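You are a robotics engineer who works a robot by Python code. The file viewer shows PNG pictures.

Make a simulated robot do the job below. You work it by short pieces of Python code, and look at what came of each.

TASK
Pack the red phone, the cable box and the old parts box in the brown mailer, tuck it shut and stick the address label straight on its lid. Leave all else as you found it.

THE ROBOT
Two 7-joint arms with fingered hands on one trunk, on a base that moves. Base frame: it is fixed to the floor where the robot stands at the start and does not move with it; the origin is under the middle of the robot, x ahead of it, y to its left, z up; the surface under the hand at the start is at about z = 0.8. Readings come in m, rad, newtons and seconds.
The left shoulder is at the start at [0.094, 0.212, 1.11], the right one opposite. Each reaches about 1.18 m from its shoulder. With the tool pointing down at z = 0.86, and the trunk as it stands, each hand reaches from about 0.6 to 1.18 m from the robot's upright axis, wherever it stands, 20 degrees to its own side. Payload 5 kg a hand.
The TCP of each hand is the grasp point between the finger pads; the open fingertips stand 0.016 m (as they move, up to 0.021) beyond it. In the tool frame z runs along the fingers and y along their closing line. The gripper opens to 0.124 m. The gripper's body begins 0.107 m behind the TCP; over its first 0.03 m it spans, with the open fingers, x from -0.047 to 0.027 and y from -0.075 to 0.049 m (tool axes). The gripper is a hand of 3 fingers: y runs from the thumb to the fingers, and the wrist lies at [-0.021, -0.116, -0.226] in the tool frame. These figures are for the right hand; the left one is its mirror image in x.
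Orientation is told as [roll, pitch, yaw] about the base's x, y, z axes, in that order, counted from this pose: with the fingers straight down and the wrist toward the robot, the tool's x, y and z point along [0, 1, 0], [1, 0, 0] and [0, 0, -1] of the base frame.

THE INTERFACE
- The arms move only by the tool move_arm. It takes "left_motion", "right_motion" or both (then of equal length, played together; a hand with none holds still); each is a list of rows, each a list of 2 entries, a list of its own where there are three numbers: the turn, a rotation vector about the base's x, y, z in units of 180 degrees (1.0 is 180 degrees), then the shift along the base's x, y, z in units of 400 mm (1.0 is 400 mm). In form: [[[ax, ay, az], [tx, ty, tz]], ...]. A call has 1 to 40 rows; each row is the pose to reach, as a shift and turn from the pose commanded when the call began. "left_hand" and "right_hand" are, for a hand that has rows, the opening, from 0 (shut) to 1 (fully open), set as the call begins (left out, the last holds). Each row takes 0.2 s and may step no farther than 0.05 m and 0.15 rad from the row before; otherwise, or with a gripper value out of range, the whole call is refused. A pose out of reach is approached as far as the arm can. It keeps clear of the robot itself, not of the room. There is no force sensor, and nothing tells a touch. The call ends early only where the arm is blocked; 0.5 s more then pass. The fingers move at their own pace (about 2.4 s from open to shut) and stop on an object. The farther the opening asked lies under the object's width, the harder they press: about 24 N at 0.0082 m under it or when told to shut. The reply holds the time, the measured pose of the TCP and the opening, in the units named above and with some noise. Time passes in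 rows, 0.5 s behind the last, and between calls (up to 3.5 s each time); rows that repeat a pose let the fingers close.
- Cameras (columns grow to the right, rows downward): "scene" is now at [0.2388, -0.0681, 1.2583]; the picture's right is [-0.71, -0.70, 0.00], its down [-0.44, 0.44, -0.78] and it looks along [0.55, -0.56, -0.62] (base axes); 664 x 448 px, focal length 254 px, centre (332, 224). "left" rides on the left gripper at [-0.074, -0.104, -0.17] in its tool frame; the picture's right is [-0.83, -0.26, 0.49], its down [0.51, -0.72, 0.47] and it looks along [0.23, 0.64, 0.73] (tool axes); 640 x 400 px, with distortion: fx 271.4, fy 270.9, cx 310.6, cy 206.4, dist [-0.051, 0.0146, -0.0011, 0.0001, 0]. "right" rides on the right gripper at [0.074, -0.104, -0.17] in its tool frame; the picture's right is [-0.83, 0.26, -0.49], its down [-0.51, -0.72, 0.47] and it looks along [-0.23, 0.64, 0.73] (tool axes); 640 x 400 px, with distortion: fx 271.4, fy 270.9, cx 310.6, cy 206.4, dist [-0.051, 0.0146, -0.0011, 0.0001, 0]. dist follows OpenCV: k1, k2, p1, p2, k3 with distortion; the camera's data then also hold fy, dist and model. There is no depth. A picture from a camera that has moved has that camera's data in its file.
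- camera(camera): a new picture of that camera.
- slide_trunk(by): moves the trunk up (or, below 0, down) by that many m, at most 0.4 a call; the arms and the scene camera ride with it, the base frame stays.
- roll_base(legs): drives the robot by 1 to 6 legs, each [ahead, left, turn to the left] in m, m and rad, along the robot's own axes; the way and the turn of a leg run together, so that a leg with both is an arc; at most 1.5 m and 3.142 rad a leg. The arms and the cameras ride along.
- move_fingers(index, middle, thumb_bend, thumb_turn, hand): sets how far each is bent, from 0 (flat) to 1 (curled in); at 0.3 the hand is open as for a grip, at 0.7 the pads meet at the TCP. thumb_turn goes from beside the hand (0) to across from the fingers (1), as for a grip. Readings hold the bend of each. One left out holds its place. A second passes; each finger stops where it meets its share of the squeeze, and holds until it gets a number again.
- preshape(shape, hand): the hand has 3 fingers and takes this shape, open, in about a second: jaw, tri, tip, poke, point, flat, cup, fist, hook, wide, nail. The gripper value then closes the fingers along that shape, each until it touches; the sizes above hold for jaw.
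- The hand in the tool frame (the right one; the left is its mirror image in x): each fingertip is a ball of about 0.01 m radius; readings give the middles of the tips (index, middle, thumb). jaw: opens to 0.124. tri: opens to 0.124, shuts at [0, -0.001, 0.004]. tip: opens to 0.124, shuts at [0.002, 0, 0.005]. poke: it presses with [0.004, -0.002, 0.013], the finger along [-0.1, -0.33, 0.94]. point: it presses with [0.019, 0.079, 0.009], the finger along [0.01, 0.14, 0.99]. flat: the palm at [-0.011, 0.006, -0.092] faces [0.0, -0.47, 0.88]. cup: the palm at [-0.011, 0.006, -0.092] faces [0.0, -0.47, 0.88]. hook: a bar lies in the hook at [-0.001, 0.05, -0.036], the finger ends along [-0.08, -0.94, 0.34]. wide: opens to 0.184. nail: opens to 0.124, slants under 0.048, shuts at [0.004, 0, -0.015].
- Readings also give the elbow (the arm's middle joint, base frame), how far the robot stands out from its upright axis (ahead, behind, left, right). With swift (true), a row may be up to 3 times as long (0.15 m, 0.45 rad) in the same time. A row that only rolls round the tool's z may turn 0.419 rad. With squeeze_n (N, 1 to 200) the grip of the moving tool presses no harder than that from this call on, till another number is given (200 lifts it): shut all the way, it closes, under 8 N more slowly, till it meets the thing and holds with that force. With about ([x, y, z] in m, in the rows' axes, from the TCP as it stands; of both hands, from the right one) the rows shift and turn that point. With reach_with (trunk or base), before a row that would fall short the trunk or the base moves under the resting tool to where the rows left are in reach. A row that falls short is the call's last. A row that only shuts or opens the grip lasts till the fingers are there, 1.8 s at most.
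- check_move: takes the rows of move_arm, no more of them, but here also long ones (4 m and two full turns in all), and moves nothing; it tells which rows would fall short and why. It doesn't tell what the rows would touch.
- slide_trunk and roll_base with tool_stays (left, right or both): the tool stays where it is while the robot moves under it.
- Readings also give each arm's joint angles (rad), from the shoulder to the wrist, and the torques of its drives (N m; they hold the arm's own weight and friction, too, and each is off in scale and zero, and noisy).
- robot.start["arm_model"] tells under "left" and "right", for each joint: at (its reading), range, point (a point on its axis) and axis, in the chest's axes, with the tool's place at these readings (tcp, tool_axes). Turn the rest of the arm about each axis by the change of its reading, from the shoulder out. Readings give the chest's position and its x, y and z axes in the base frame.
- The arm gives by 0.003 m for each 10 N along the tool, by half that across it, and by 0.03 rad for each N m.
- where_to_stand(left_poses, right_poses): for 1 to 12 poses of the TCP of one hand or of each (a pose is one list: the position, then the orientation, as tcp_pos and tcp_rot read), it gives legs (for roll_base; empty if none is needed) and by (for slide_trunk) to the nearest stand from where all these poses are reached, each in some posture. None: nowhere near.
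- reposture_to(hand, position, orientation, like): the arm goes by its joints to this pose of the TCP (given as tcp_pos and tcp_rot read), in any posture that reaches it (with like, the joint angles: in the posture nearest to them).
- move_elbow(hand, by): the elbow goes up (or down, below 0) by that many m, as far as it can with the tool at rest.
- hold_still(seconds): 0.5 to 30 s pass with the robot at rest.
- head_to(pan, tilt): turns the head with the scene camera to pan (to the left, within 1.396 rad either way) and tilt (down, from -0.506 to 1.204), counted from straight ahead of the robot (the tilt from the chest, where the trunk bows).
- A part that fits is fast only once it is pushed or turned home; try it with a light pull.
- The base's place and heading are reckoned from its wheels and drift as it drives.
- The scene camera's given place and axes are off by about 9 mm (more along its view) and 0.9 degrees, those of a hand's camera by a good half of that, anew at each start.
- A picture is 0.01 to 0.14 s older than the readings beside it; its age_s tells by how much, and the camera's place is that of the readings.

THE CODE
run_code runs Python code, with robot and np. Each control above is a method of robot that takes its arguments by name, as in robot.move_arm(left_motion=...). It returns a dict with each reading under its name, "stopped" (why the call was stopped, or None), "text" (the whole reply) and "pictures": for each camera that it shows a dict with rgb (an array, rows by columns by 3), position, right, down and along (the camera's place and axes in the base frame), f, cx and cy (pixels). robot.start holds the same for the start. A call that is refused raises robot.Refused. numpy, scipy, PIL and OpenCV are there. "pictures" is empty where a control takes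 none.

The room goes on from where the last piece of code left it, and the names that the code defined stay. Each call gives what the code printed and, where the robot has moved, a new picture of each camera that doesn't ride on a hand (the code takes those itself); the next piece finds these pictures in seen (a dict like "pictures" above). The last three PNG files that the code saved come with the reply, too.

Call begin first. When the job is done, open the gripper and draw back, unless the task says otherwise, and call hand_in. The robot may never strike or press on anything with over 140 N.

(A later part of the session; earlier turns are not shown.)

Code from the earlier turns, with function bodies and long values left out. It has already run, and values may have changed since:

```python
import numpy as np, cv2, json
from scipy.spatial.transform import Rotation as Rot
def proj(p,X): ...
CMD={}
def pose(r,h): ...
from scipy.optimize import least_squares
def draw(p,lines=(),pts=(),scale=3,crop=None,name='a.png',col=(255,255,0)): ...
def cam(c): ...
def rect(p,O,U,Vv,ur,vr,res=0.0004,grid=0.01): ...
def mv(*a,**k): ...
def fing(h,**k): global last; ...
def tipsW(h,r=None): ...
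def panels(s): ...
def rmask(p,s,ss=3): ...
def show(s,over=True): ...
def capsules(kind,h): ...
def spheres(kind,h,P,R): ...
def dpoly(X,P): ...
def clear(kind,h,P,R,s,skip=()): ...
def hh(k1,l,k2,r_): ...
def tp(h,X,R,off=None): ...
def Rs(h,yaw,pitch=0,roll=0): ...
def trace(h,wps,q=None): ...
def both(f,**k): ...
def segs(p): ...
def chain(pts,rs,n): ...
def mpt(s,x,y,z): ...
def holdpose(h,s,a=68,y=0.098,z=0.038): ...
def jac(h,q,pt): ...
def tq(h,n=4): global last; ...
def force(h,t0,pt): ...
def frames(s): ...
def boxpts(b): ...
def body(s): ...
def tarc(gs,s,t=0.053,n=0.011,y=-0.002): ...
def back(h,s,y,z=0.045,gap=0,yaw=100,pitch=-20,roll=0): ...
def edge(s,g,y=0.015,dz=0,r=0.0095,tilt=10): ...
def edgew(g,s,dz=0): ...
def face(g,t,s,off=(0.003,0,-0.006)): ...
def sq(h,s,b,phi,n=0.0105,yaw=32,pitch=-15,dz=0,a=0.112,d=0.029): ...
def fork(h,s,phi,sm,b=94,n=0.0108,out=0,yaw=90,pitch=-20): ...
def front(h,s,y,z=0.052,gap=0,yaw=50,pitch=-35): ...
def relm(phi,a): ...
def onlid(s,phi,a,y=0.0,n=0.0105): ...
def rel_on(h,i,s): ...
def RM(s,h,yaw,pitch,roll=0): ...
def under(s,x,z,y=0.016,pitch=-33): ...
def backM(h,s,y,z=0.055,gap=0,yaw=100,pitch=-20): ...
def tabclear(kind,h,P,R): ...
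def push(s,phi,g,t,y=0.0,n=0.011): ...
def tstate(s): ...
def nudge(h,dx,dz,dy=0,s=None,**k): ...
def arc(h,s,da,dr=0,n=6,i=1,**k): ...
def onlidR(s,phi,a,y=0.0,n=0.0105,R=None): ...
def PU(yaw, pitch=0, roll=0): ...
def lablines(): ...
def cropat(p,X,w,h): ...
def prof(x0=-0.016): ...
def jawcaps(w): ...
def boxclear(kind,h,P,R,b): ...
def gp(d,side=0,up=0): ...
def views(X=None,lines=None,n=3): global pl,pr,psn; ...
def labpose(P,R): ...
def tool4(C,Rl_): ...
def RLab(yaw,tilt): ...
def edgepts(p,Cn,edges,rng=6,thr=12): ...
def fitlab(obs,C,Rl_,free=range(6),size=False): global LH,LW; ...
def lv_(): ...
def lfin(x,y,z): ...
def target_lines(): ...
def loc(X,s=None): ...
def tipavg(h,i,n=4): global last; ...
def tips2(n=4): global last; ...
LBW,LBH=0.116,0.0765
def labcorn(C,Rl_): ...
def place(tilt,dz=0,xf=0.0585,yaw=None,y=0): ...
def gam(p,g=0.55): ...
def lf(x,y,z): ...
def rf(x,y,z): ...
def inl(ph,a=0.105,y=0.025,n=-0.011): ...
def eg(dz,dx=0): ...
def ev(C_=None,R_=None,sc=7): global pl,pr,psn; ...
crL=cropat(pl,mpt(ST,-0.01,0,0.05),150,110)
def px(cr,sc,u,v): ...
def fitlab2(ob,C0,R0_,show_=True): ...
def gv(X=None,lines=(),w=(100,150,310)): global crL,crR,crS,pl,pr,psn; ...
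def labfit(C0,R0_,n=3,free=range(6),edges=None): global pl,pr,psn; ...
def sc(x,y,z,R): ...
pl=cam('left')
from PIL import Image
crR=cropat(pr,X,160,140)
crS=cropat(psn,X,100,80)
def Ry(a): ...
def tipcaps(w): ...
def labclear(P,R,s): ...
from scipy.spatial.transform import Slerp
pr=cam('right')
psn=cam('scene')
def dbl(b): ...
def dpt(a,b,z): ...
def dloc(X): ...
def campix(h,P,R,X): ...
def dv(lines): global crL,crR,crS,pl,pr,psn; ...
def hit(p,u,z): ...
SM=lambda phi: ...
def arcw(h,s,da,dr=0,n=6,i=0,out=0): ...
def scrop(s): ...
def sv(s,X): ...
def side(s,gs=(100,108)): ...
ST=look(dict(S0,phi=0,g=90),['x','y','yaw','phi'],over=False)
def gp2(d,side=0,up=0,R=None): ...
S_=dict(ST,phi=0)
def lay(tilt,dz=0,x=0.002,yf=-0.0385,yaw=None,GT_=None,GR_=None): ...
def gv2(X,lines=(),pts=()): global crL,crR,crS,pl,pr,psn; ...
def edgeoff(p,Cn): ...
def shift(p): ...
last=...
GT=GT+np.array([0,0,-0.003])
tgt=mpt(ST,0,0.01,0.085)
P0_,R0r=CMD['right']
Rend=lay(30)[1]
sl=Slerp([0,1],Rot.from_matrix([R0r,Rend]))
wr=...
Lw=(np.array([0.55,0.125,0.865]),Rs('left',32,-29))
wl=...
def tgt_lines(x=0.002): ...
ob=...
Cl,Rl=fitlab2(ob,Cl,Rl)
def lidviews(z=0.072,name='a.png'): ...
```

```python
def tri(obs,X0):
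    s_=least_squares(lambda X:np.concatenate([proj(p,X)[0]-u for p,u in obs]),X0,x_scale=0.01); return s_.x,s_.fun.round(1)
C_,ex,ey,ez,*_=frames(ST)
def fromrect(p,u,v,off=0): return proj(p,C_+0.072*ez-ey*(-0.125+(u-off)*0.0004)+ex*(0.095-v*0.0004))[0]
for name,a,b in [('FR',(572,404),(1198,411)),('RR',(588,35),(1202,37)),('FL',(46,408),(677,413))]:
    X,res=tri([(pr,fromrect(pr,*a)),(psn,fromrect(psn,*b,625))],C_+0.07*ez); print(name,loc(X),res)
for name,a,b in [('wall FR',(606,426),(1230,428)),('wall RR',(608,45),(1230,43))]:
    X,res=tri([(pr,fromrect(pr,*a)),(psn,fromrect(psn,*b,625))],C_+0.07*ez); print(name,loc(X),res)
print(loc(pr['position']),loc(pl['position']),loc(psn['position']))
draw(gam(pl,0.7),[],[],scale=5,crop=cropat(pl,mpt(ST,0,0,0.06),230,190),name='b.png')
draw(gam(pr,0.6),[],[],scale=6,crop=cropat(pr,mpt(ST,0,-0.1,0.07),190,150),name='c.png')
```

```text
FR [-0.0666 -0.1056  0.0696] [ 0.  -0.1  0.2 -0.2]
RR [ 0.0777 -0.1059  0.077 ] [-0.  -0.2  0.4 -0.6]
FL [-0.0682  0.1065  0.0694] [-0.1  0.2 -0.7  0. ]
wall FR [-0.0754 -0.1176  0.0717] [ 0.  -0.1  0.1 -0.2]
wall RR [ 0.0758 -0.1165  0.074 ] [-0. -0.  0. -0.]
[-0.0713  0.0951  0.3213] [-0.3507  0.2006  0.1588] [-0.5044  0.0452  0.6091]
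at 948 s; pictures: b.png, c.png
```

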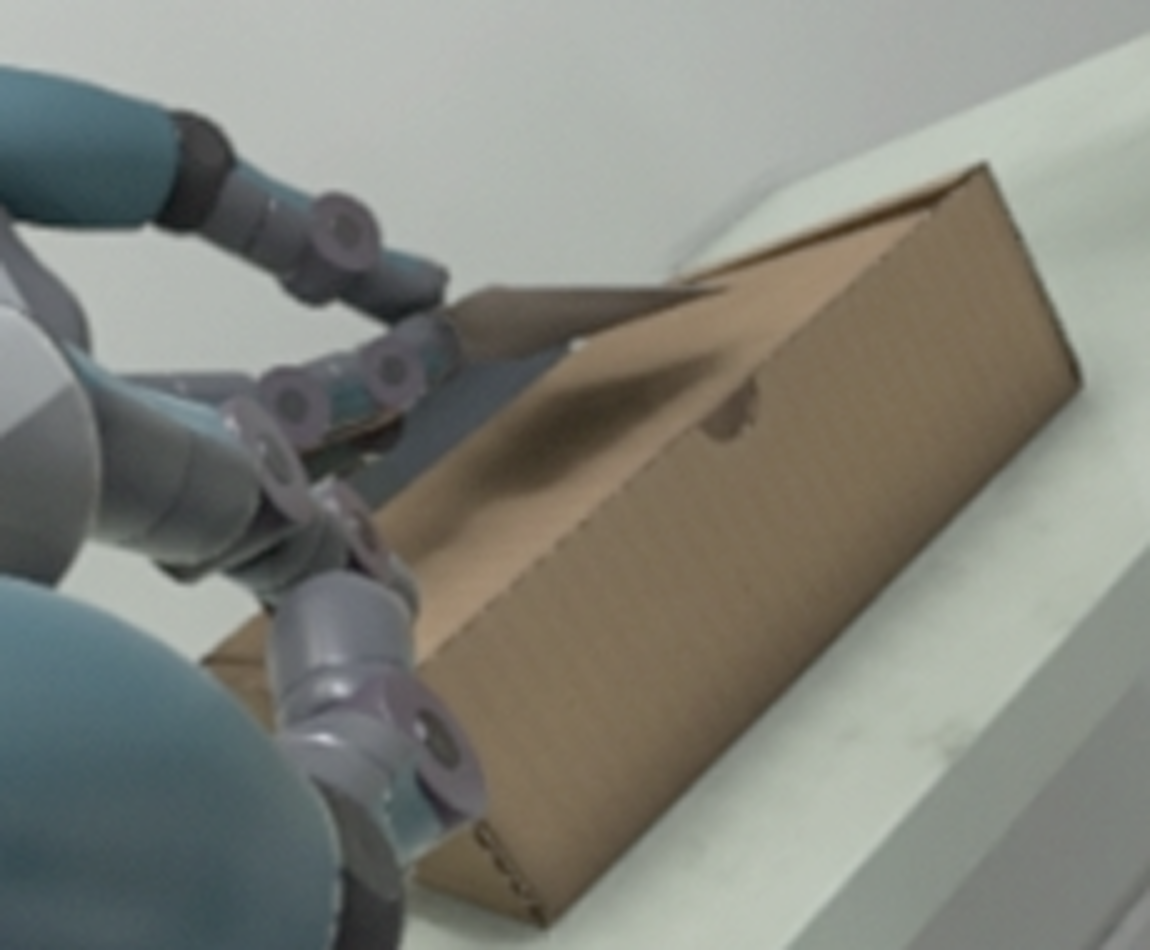

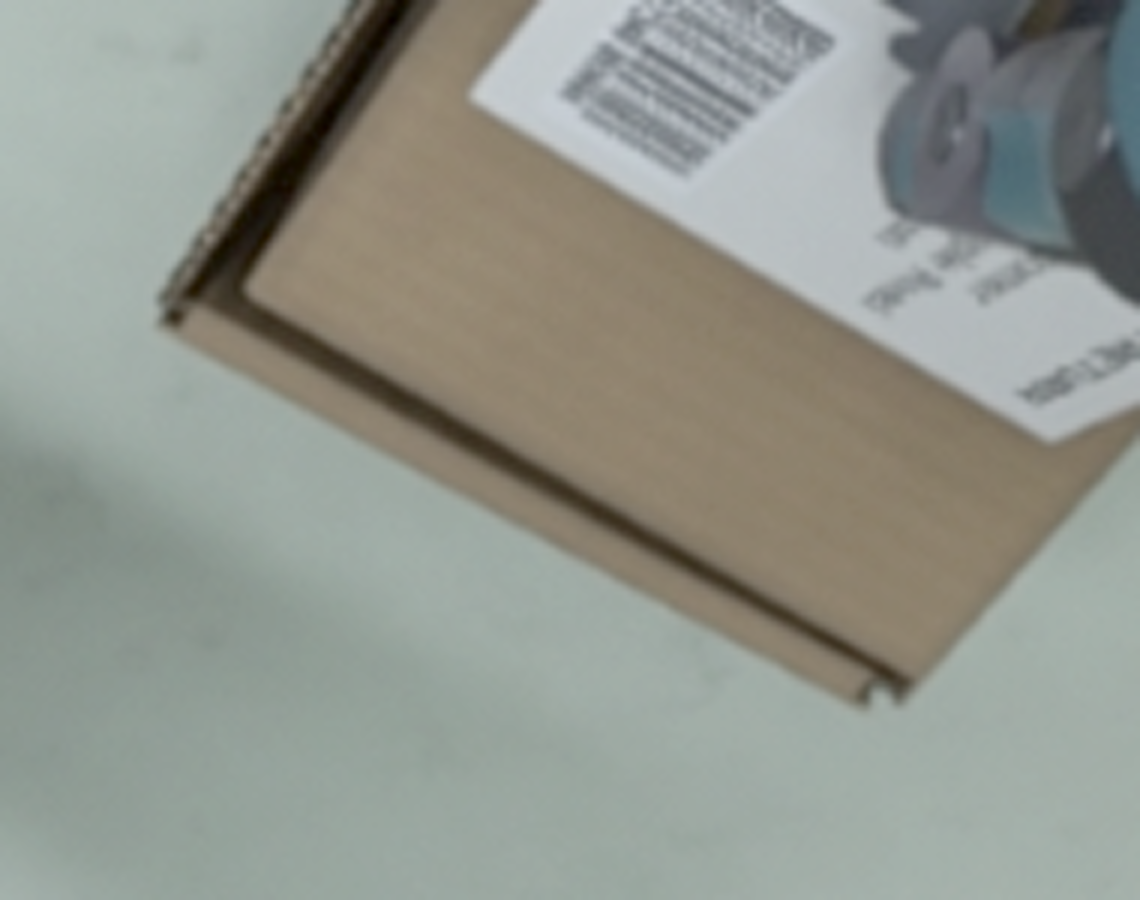

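```python
Pm,Rm=CMD['right']; GT=Rm.T@(Cl-Pm); GR=Rm.T@Rl
OL=mpt(ST,0.005,0,0.073); RLid=Rot.from_euler('ZY',[ST['yaw']+0.3,-2.7],degrees=True).as_matrix()
def lid(X): return ((np.array(X)-OL)@RLid).round(4)
def Rx(a): return Rot.from_euler('x',a,degrees=True).as_matrix()
def lay(tilt,dz=0,x=0.0,yf=-0.036,dyaw=0):
    Rl_=RLid@Rot.from_euler('z',dyaw,degrees=True).as_matrix()@Rx(tilt); F_=OL+RLid@np.array([x,yf,dz]); return tool4(F_+Rl_[:,1]*LBH/2,Rl_)
def tgt_lines(): return [labcorn(OL,RLid)]
def faredge():
    p=cam('right'); Cn=labcorn(*labpose(*pose(last,'right'))); out=[]
    for tt in ((0.05,0.45),(0.55,0.95)):
        pts=edgepts(p,Cn,[(0,tt)],5)
        out.append(round(float(np.median([(u-proj(p,Cn[e]+(Cn[e+1]-Cn[e])*t)[0])@n for e,t,u,n in pts])),2) if pts else None)
    return out
print(clear('jaw0','right',*lay(29),S_)); trace('right',[lay(29)])
mv(right=lay(29,0.008),step=0.003,rstep=0.02,quiet=True)
print(8,faredge())
for dz in (0.005,0.003,0.0015,0.0,-0.0015):
    mv(right=lay(29,dz),step=0.001,quiet=True); print(dz,faredge(),[lid(c).tolist() for c in labcorn(*labpose(*pose(last,'right')))[:2]])
gv2(mpt(ST,0,-0.01,0.09),[labcorn(*labpose(*CMD['right']))],tipsW('right'))
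```

```text
{'lid': (11, 'mid0'), 'L': (17, 'mid0'), 'wL': (25, 'mid0')}
right [ 1.86  0.23 -1.65  1.39  1.34 -1.73 -0.44] marg 0.28 0.0 0.0
8 [2.13, 1.74]
0.005 [-0.32, -0.73] [[-0.0579, -0.0365, 0.0049], [0.0581, -0.0366, 0.0048]]
0.003 [0.96, 0.49] [[-0.0577, -0.0368, 0.0024], [0.0583, -0.0369, 0.0022]]
0.0015 [-0.0, -0.31] [[-0.0576, -0.037, 0.0016], [0.0584, -0.0371, 0.0014]]
0.0 [1.69, 1.25] [[-0.0565, -0.035, -0.0001], [0.0595, -0.0352, -0.0002]]
-0.0015 [-0.51, -0.78] [[-0.0585, -0.0362, -0.0011], [0.0575, -0.0364, -0.0012]]
at 953 s; pictures: scene, a.png, b.png, c.png
```

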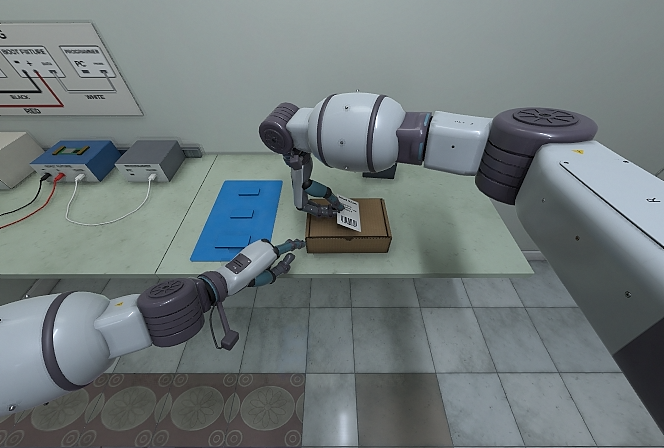

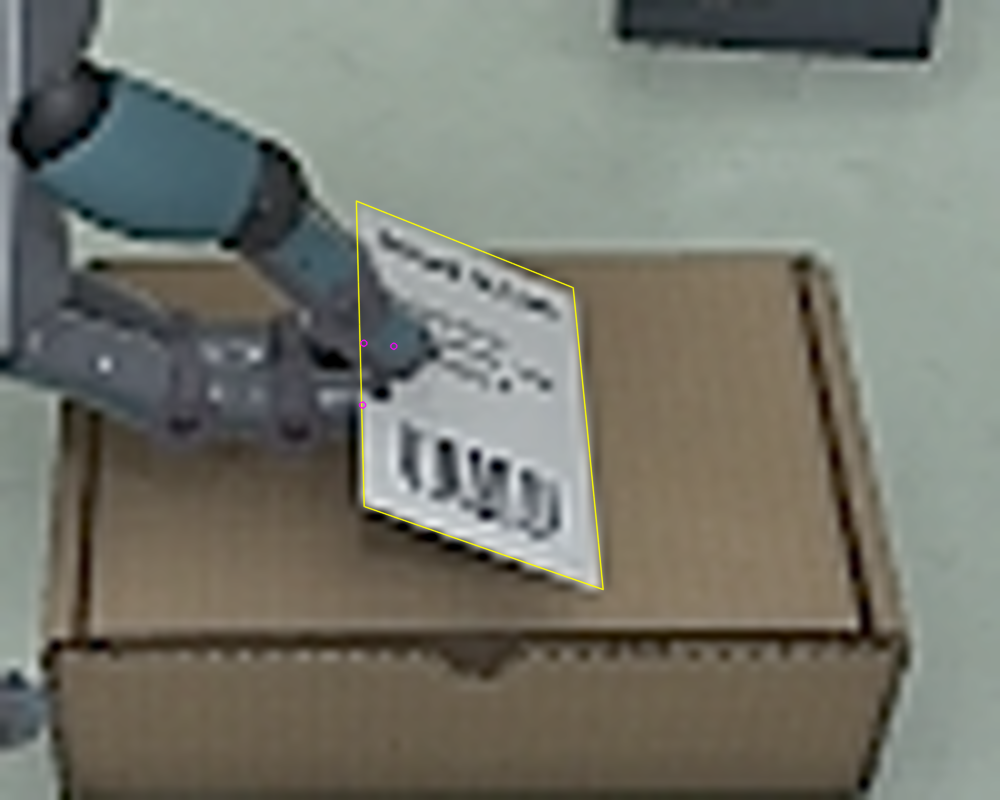

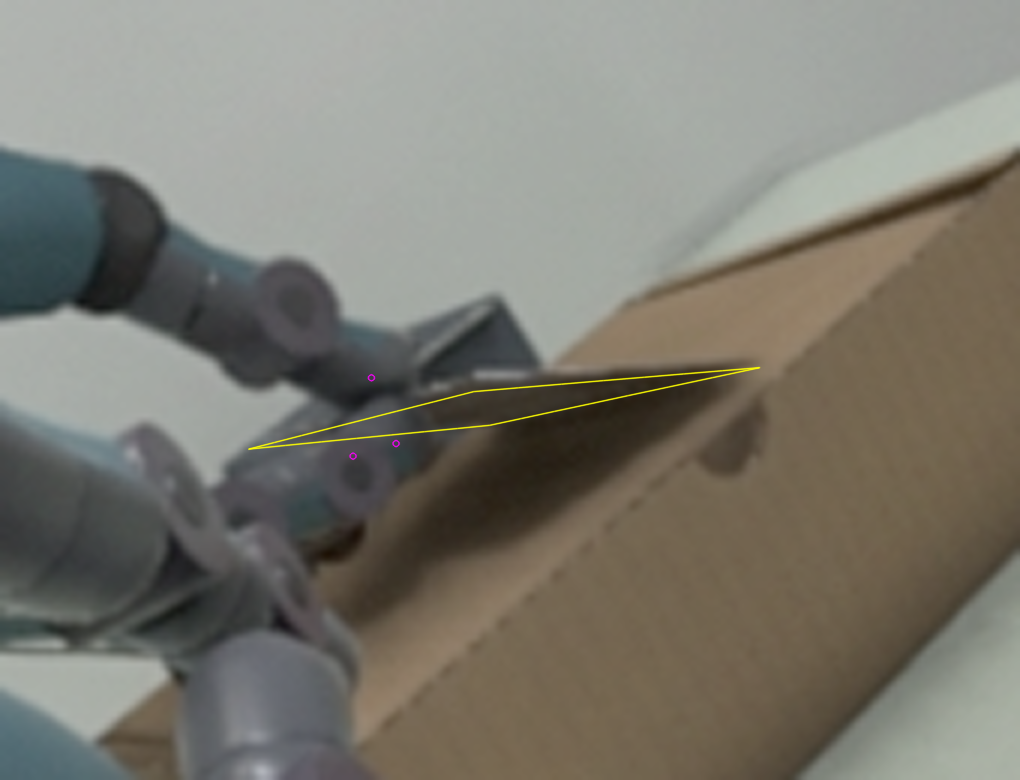

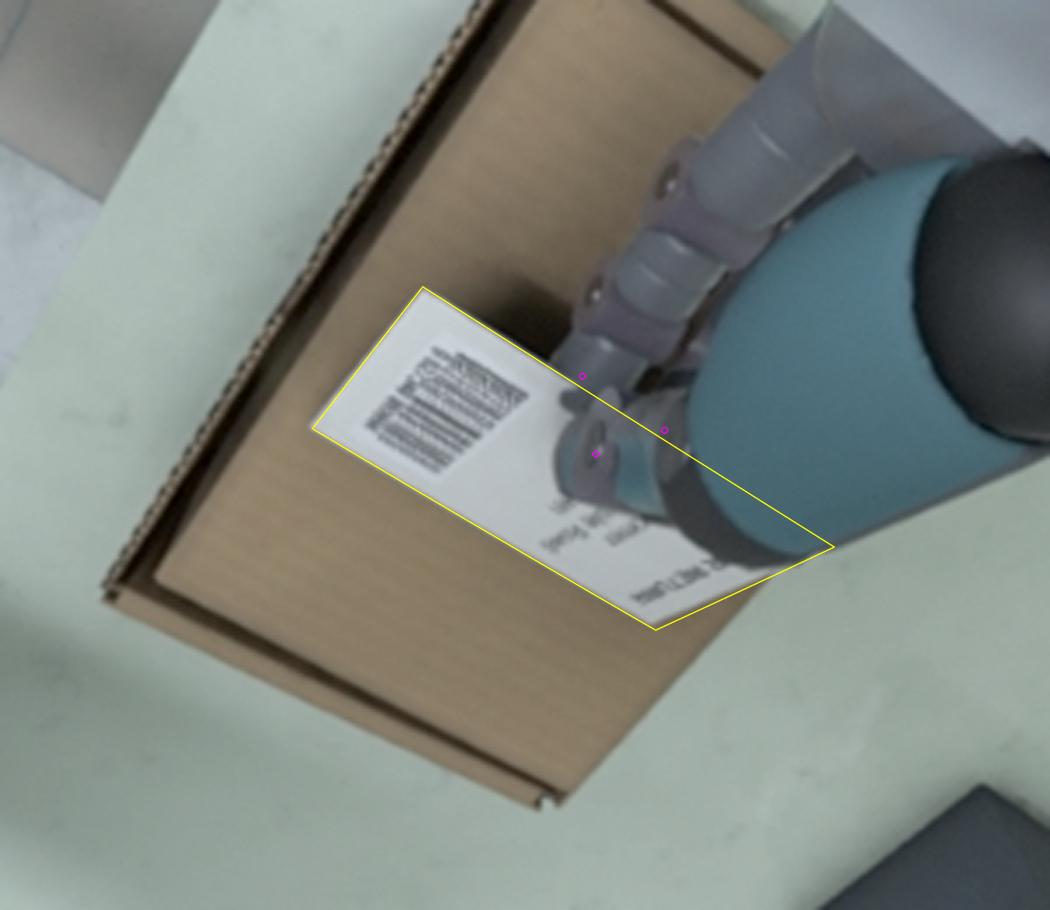

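```python
pref=dict(pr); Cref=labcorn(*labpose(*CMD['right']))
def faredge():
    p=dict(pref); p['rgb']=cam('right')['rgb']; out=[]
    for e,tt in ((0,(0.05,0.45)),(0,(0.55,0.95)),(2,(0.72,0.95)),(3,(0.1,0.9))):
        pts=edgepts(p,Cref,[(e,tt)],5)
        out.append(round(float(np.median([(u-proj(p,Cref[e]+(Cref[e+1]-Cref[e])*t)[0])@n for e,t,u,n in pts])),2) if pts else None)
    return out
print('now',faredge())
for dz in (0.003,0.001,-0.001,-0.0025,-0.004):
    mv(right=lay(29,dz),step=0.001,quiet=True,hold=1); print(dz,faredge(),lid(tipsW('right')[1]))
gv2(mpt(ST,0,-0.01,0.09),[],[])
```

```text
now [-0.02, -0.44, -0.0, 0.49]
0.003 [-0.37, -0.65, 0.0, 0.6] [0.0097 0.0305 0.0311]
0.001 [-0.97, -0.45, 0.52, 0.35] [0.0101 0.0303 0.0285]
-0.001 [-0.25, 0.21, 0.51, 0.36] [0.0109 0.0284 0.0275]
-0.0025 [1.22, 1.25, 0.45, 0.35] [0.0096 0.03   0.0246]
-0.004 [2.71, 2.47, 0.27, 0.25] [0.0103 0.0292 0.024 ]
at 957 s; pictures: scene, a.png, b.png, c.png
```

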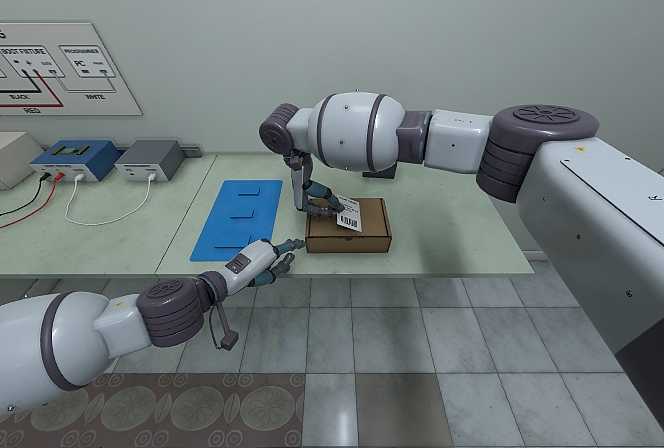

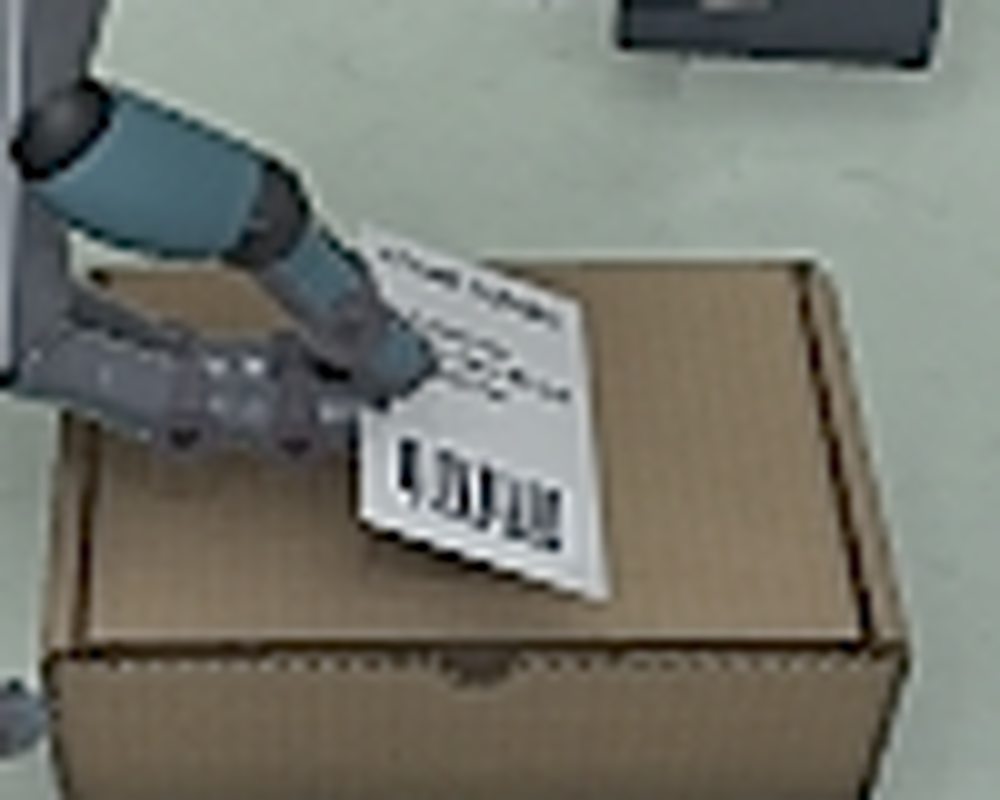

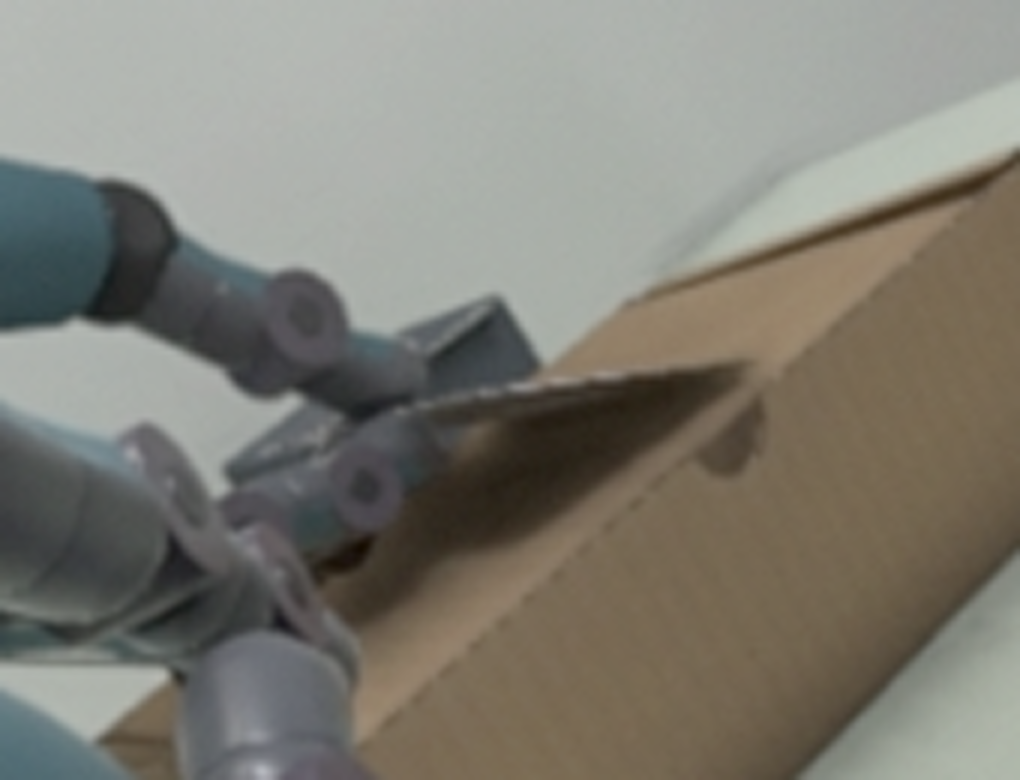

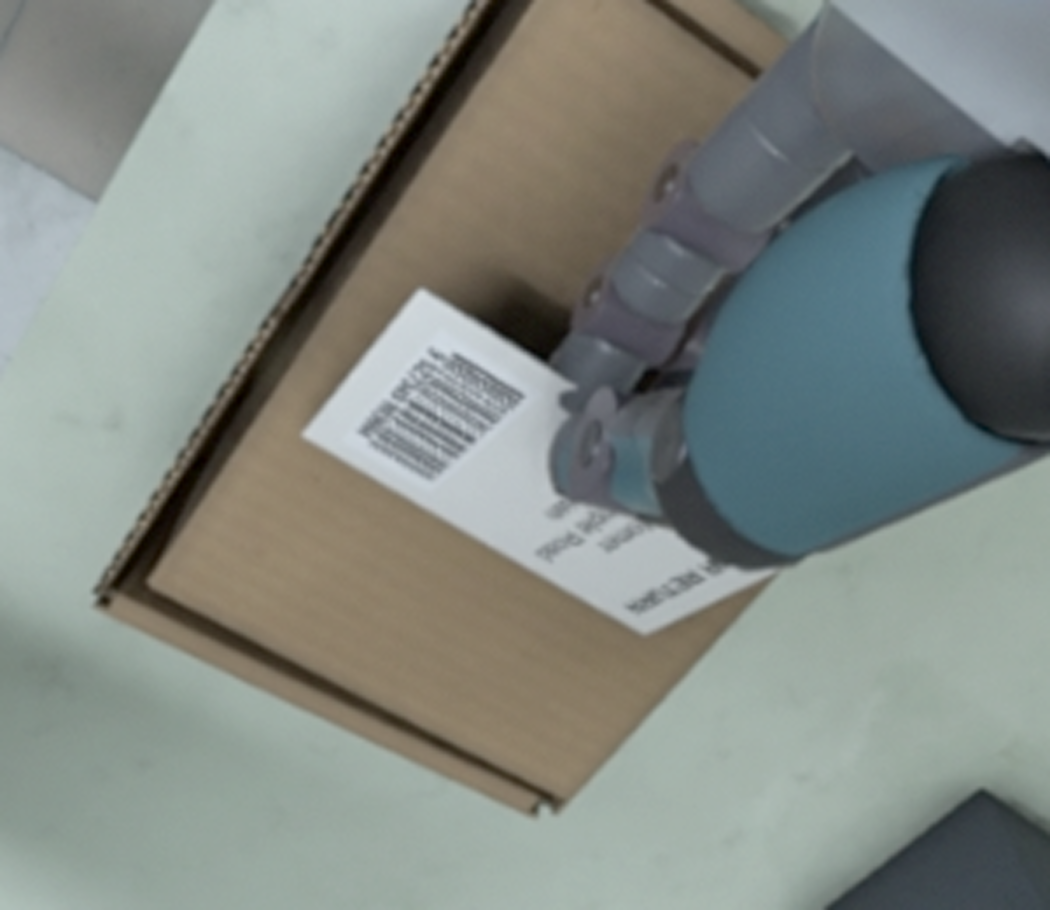

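```python
mv(right=lay(29,-0.001),step=0.001,quiet=True)
fing('right',thumb_bend=0.6)
last=robot.hold_still(seconds=0.5)
def labstate(C0,R0_,show_=True):
    E_=dict(right=[(3,(0.05,0.95)),(0,(0.05,0.95)),(1,(0.05,0.5)),(2,(0.72,0.95))],scene=[(0,(0.05,0.95)),(1,(0.05,0.6)),(3,(0.05,0.95)),(2,(0.7,0.95))])
    C_,R_=labfit(C0,R0_,n=2,edges=E_)
    print('lid frame: centre',lid(C_),'yaw,pitch,tilt',Rot.from_matrix(RLid.T@R_).as_euler('ZYX',degrees=True).round(1),[lid(c).tolist() for c in labcorn(C_,R_)[:4]])
    print('tips',[lid(t).tolist() for t in tipsW('right')],[((t-C_)@R_).round(4).tolist() for t in tipsW('right')[:2]])
    return C_,R_
Cl,Rl=labstate(*labpose(*CMD['right']))
gv2(mpt(ST,0,-0.01,0.09),[labcorn(Cl,Rl)],tipsW('right'))
```

```text
[0.7, 0.71, 0.61, 1.0] [[0.0082, 0.009, 0.0049], [-0.0161, 0.008, 0.0045], [-0.0004, -0.0261, 0.0041]] None
d mm [-1.7 -0.1  2.1] deg [2.71 2.23 0.43] rms 0.4 73
d mm [0.  0.1 0. ] deg [0.02 0.06 0.05] rms 0.38 73
[ 0.0024 -0.0036  0.0923] [ 2.4 -1.  31.7] [[-0.0542, -0.038, 0.0712], [0.0618, -0.0342, 0.0731], [0.059, 0.0308, 0.1133], [-0.057, 0.027, 0.1114]]
lid frame: centre [-0.0017 -0.0036  0.0194] yaw,pitch,tilt [ 1.6  1.7 31.8] [[-0.0594, -0.0377, 0.001], [0.0565, -0.0345, -0.0025], [0.056, 0.0305, 0.0377], [-0.0599, 0.0274, 0.0412]]
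tips [[-0.0136, 0.0305, 0.029], [0.0107, 0.031, 0.0284], [-0.0019, 0.0104, 0.0582]] [[-0.0113, 0.0341, -0.0102], [0.0131, 0.034, -0.01]]
at 960 s; pictures: scene, a.png, b.png, c.png
```

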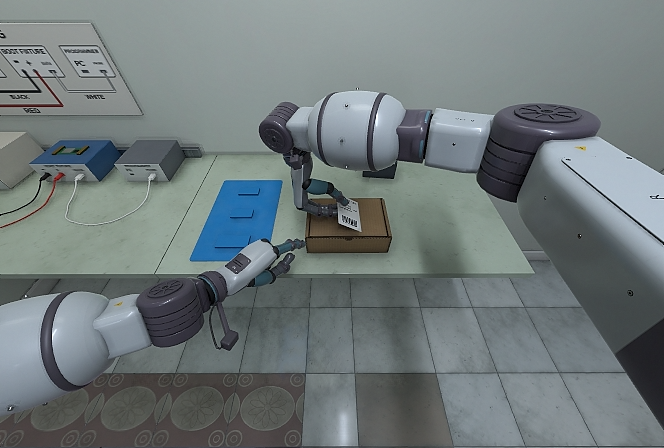

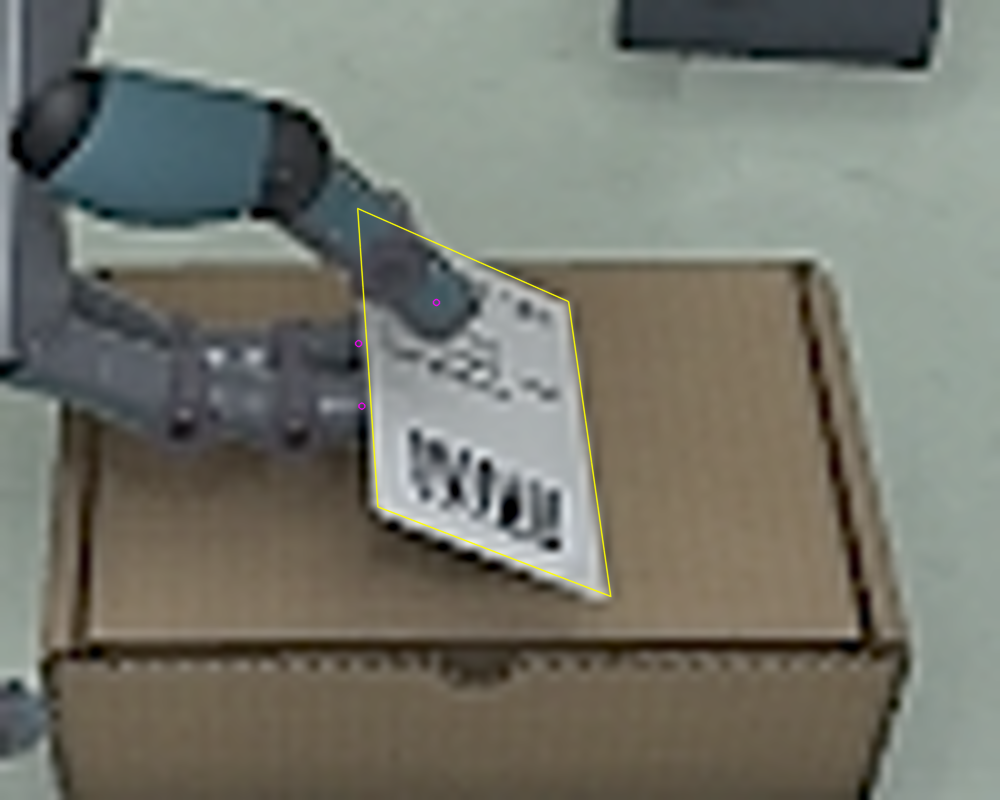

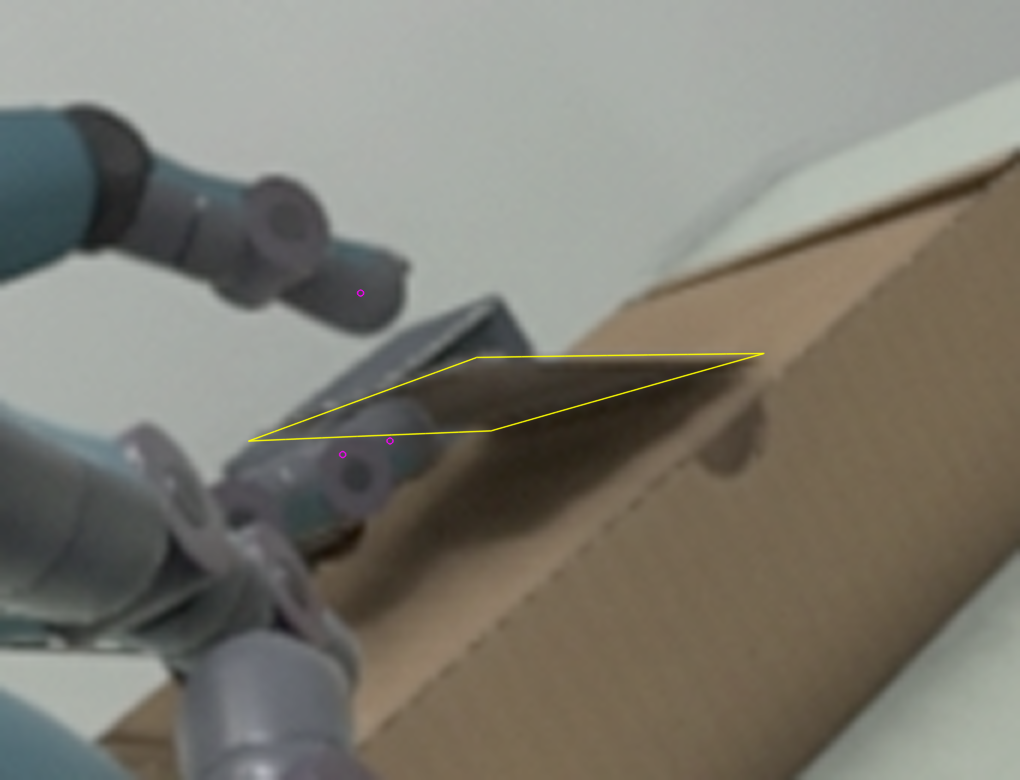

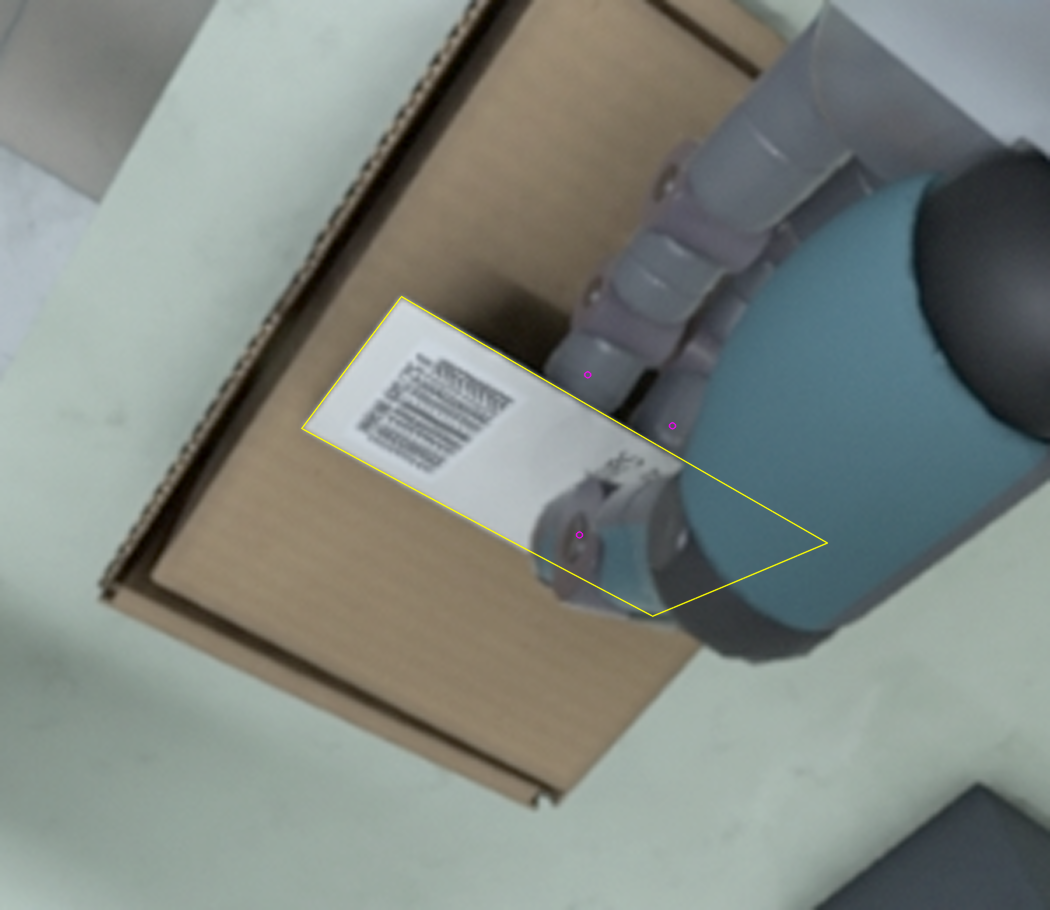

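```python
def labm(x):
    R_=RLid@Rot.from_euler('z',x[2]).as_matrix()@Rot.from_euler('x',x[3]).as_matrix(); return OL+RLid@np.array([x[0],x[1],0])+R_[:,1]*LBH/2,R_
def labcon(x0,E_=None,n=2):
    global pl,pr,psn
    E_=E_ or dict(right=[(3,(0.05,0.95)),(0,(0.05,0.5)),(2,(0.45,0.95))],scene=[(0,(0.05,0.95)),(1,(0.05,0.5)),(3,(0.05,0.95)),(2,(0.7,0.95))])
    xs=[]
    for k in range(n):
        P_={c:cam(c) for c in E_}; x=np.array(xs[-1] if xs else x0,float)
        for rng in (6,3.5,2.5):
            O_=[(P_[c],edgepts(P_[c],labcorn(*labm(x)),E_[c],rng if c!='scene' else min(rng,3))) for c in E_]
            def f(x):
                Cn=labcorn(*labm(x)); return np.r_[[(proj(p,Cn[e]+(Cn[e+1]-Cn[e])*t)[0]-u)@nn for p,pts in O_ for e,t,u,nn in pts],(x-x0)*np.array([20,20,1,1])]
            s_=least_squares(f,x,loss='soft_l1',f_scale=0.4,x_scale=[0.01,0.01,0.1,0.1]); x=s_.x
        xs.append(x); print('x %.1f yfar %.1f yaw %.2f tilt %.1f rms %.2f n %d'%(x[0]*1000,x[1]*1000,np.degrees(x[2]),np.degrees(x[3]),np.sqrt(np.mean(s_.fun**2)),len(s_.fun)))
    x=np.mean(xs,0); C_,R_=labm(x); T=tipsW('right')
    print('near edge',lid(C_+R_[:,1]*LBH/2),'tips',[lid(t).tolist() for t in T],'in label',[((t-C_)@R_).round(4).tolist() for t in T[:2]])
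    return x
XL=labcon(np.array([-0.001,-0.036,0.02,np.radians(31)]))
fing('right',thumb_bend=0.2); last=robot.hold_still(seconds=2); print(last['right_fingertips'])
FM=np.mean(np.array(last['right_fingertips'])[:2],0)
PA,RA=CMD['right']; MA=PA+RA@FM; pA=np.degrees(np.arcsin(-(RLid.T@RA)[2,2])); print('pitch',pA,lid(MA))
def roll(p,y,z,x=None,dyaw=0):
    R=RLid@Rot.from_euler('z',dyaw,degrees=True).as_matrix()@Rx(p-pA)@RLid.T@RA; M=OL+RLid@np.array([lid(MA)[0] if x is None else x,y,z]); return (M-R@FM,R)
trace('right',[roll(50,0.0345,0.0225),roll(65,0.039,0.015),roll(85,0.0425,0.012)])
print([np.degrees(np.arcsin(-roll(p,0,0)[1][2,2])).round(1) for p in (50,85)])
XL=labcon(XL)
```

```text
x -0.8 yfar -36.1 yaw 1.63 tilt 31.8 rms 0.50 n 74
x -0.8 yfar -36.1 yaw 1.63 tilt 31.9 rms 0.50 n 74
near edge [-0.0026  0.0289  0.0404] tips [[-0.0136, 0.0305, 0.029], [0.0107, 0.031, 0.0284], [-0.0019, 0.0104, 0.0582]] in label [[-0.0109, 0.0339, -0.0107], [0.0134, 0.0334, -0.0111]]
[0.7, 0.71, 0.34, 1.0] [[0.0082, 0.009, 0.0049], [-0.0161, 0.008, 0.0045], [-0.0064, -0.0608, 0.0035]] None
[[0.0082, 0.009, 0.0049], [-0.0161, 0.008, 0.0045], [-0.0096, -0.0803, -0.0017]]
pitch 34.813347327257326 [-0.0023  0.0309  0.0275]
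right [ 1.83  0.35 -1.56  1.49  1.39 -1.56 -0.49] marg 0.45 0.0 0.0
right [ 1.75  0.46 -1.46  1.55  1.46 -1.39 -0.57] marg 0.62 0.0 0.0
right [ 1.62  0.59 -1.31  1.59  1.6  -1.18 -0.77] marg 0.83 0.0 0.0
[np.float64(50.0), np.float64(84.6)]
x -0.8 yfar -36.3 yaw 1.54 tilt 31.7 rms 0.51 n 74
x -0.8 yfar -36.3 yaw 1.50 tilt 31.7 rms 0.52 n 74
near edge [-0.0025  0.0288  0.0402] tips [[-0.0136, 0.0305, 0.029], [0.0107, 0.031, 0.0284], [0.0106, -0.0144, 0.1047]] in label [[-0.011, 0.0341, -0.0107], [0.0133, 0.0336, -0.0111]]
at 963 s; pictures: scene
```

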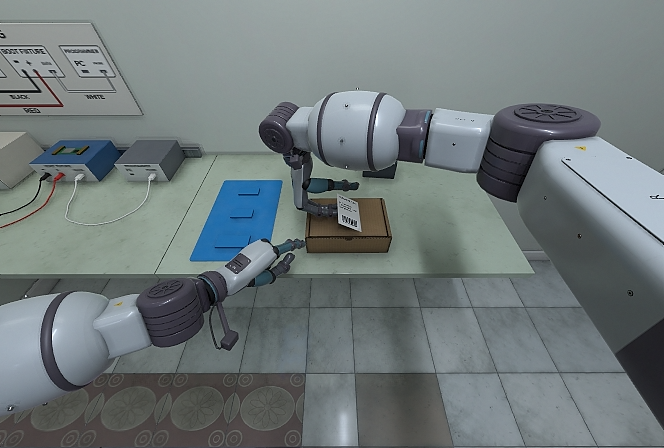

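```python
def ctr(p,th,yf=-0.036,r=0.0105):
    d=np.radians((p-35)+(31.7-th)); t=np.radians(th); l=0.0724+r*d
    if l<=0.0765: return yf+l*np.cos(t)+r*np.sin(t), l*np.sin(t)-r*np.cos(t)
    a=np.radians(p-28.3); return yf+0.0765*np.cos(t)+r*np.sin(a), 0.0765*np.sin(t)-r*np.cos(a)
seq=[(38,30),(42,27.5),(46,25),(50,22.5)]
print([np.round(ctr(*s),4) for s in seq])
x0_=lid(MA)[0]+0.0008
mv(right=[roll(p,*ctr(p,th),x=x0_,dyaw=-1.3*(k+1)/4) for k,(p,th) in enumerate(seq)],step=0.002,rstep=0.02)
XL=labcon(np.array([XL[0],XL[1],0.005,np.radians(22.5)]))
gv2(mpt(ST,0,-0.0,0.085),[labcorn(*labm(XL))],tipsW('right')[:2])
```

```text
[array([0.0327, 0.0275]), array([0.0349, 0.0251]), array([0.037 , 0.0225]), array([0.0386, 0.0195])]
right pos [ 0.717  -0.0112  0.9014] rpy [ 0.6 39.9 92.1] w 0.0769 err [ 0.001   0.0004 -0.0001] rerr [ 0.  -0.1 -0.4] j [1.813, 0.344, -1.552, 1.473, 1.382, -1.559, -0.464] elb [ 0.5232 -0.341   1.1812]
t 966.4 stopped None
x -1.7 yfar -38.2 yaw -0.43 tilt 21.4 rms 0.39 n 74
x -1.7 yfar -38.2 yaw -0.41 tilt 21.4 rms 0.40 n 74
near edge [-0.0012  0.033   0.028 ] tips [[-0.0127, 0.039, 0.0195], [0.0117, 0.0388, 0.0192], [0.0109, -0.0259, 0.0814]] in label [[-0.0115, 0.0407, -0.01], [0.0128, 0.0406, -0.0104]]
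at 966 s; pictures: scene, a.png, b.png, c.png
```

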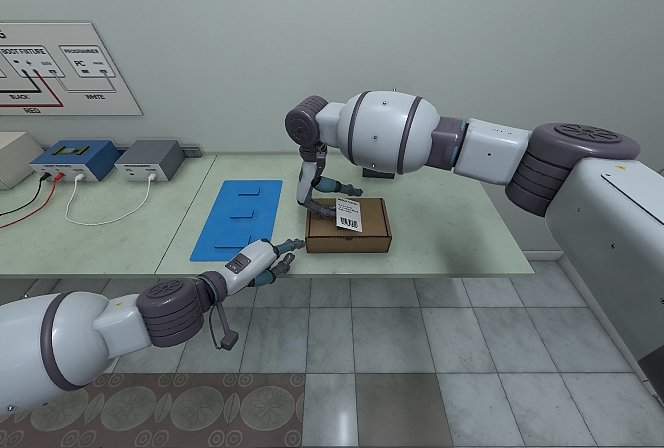

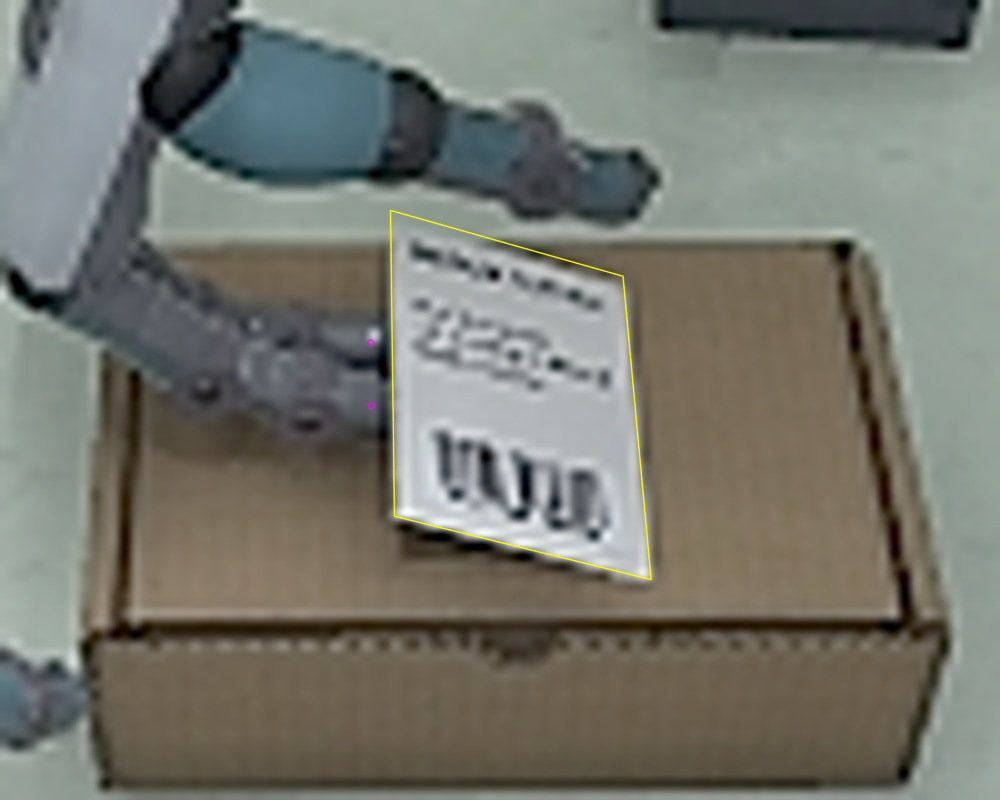

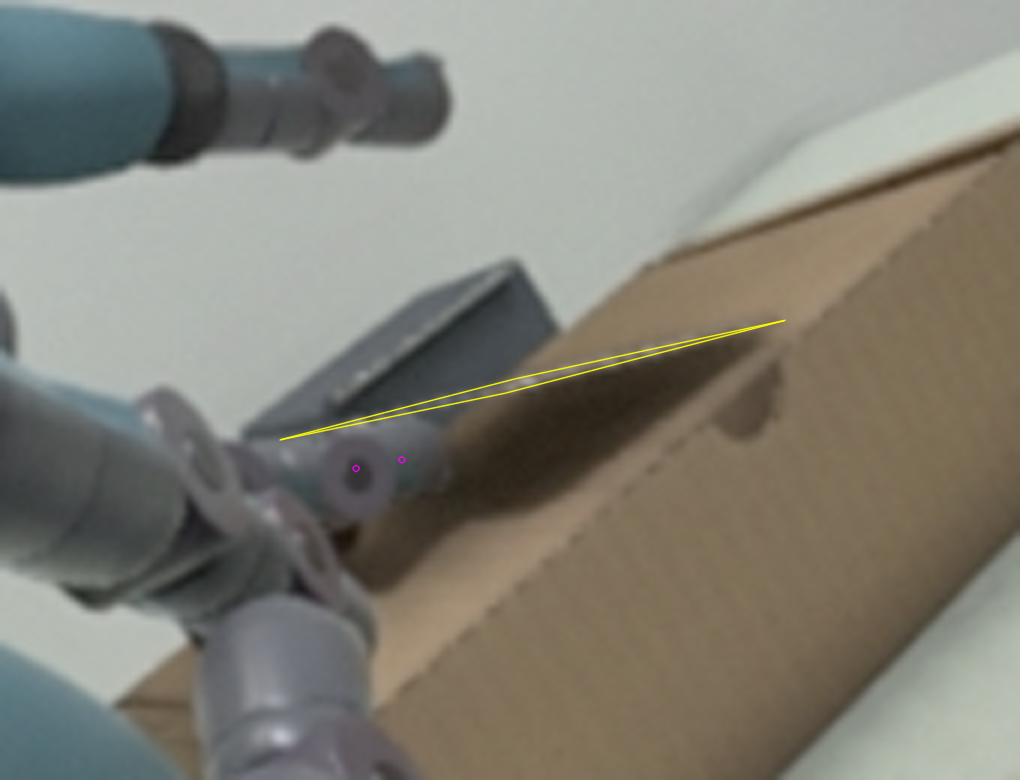

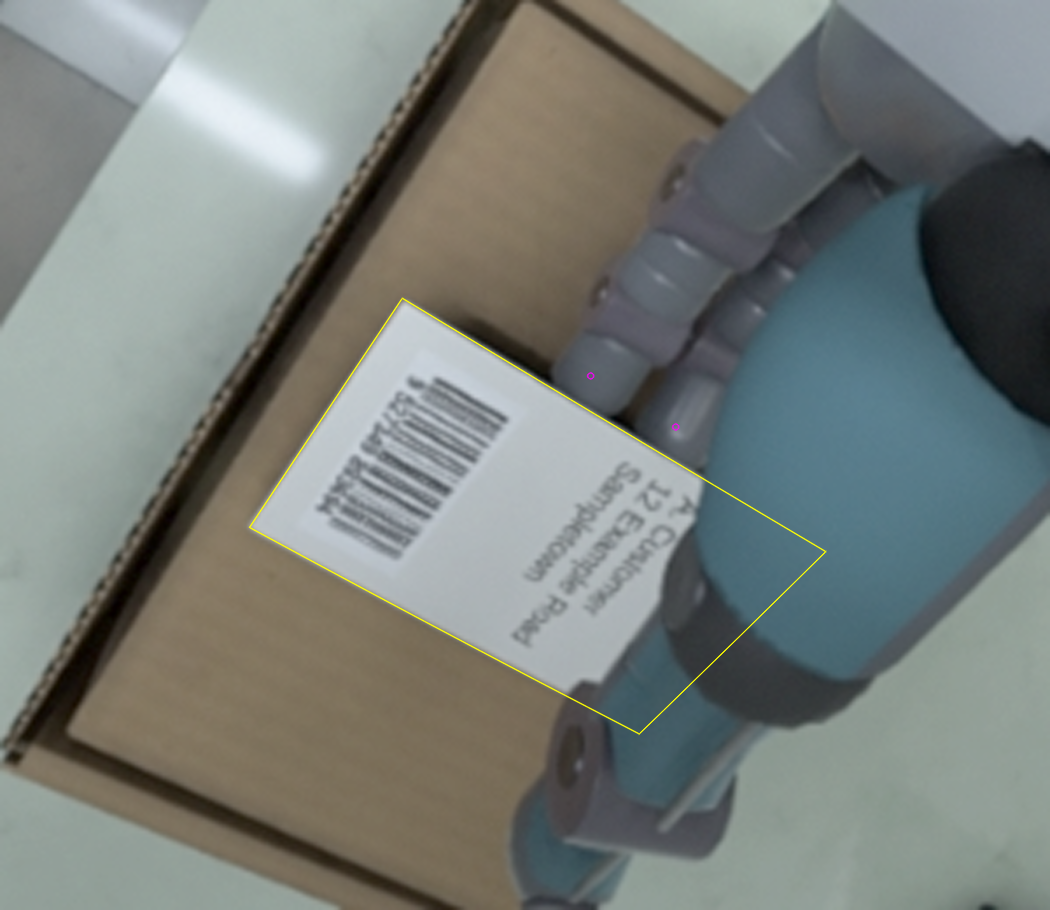

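```python
x0_+=0.001
mv(right=[roll(p,y,z,x=x0_,dyaw=-1.1) for p,y,z in ((54,0.041,0.0162),(58,0.0425,0.0138),(62,0.0434,0.0127))],step=0.0015,rstep=0.02)
XL=labcon(np.array([XL[0],XL[1],XL[2],np.radians(15)]))
gv2(mpt(ST,0,-0.0,0.08),[labcorn(*labm(XL))],tipsW('right')[:2])
```

```text
right pos [ 0.7173 -0.0094  0.8938] rpy [-0.1 28.1 92.8] w 0.0768 err [-0.0001 -0.0008  0.    ] rerr [-0.1 -0.  -0.1] j [1.758, 0.431, -1.477, 1.527, 1.428, -1.417, -0.534] elb [ 0.5058 -0.3822  1.1627]
t 969.3 stopped None
x -2.4 yfar -49.9 yaw -3.14 tilt -3.3 rms 0.44 n 74
x -2.4 yfar -50.0 yaw -3.04 tilt -2.8 rms 0.47 n 74
near edge [ 0.0017  0.0263 -0.0041] tips [[-0.0128, 0.0425, 0.0128], [0.0116, 0.0426, 0.0126], [0.0102, -0.0328, 0.0608]] in label [[-0.0153, 0.0527, 0.0177], [0.009, 0.0542, 0.0175]]
at 969 s; pictures: scene, a.png, b.png, c.png
```

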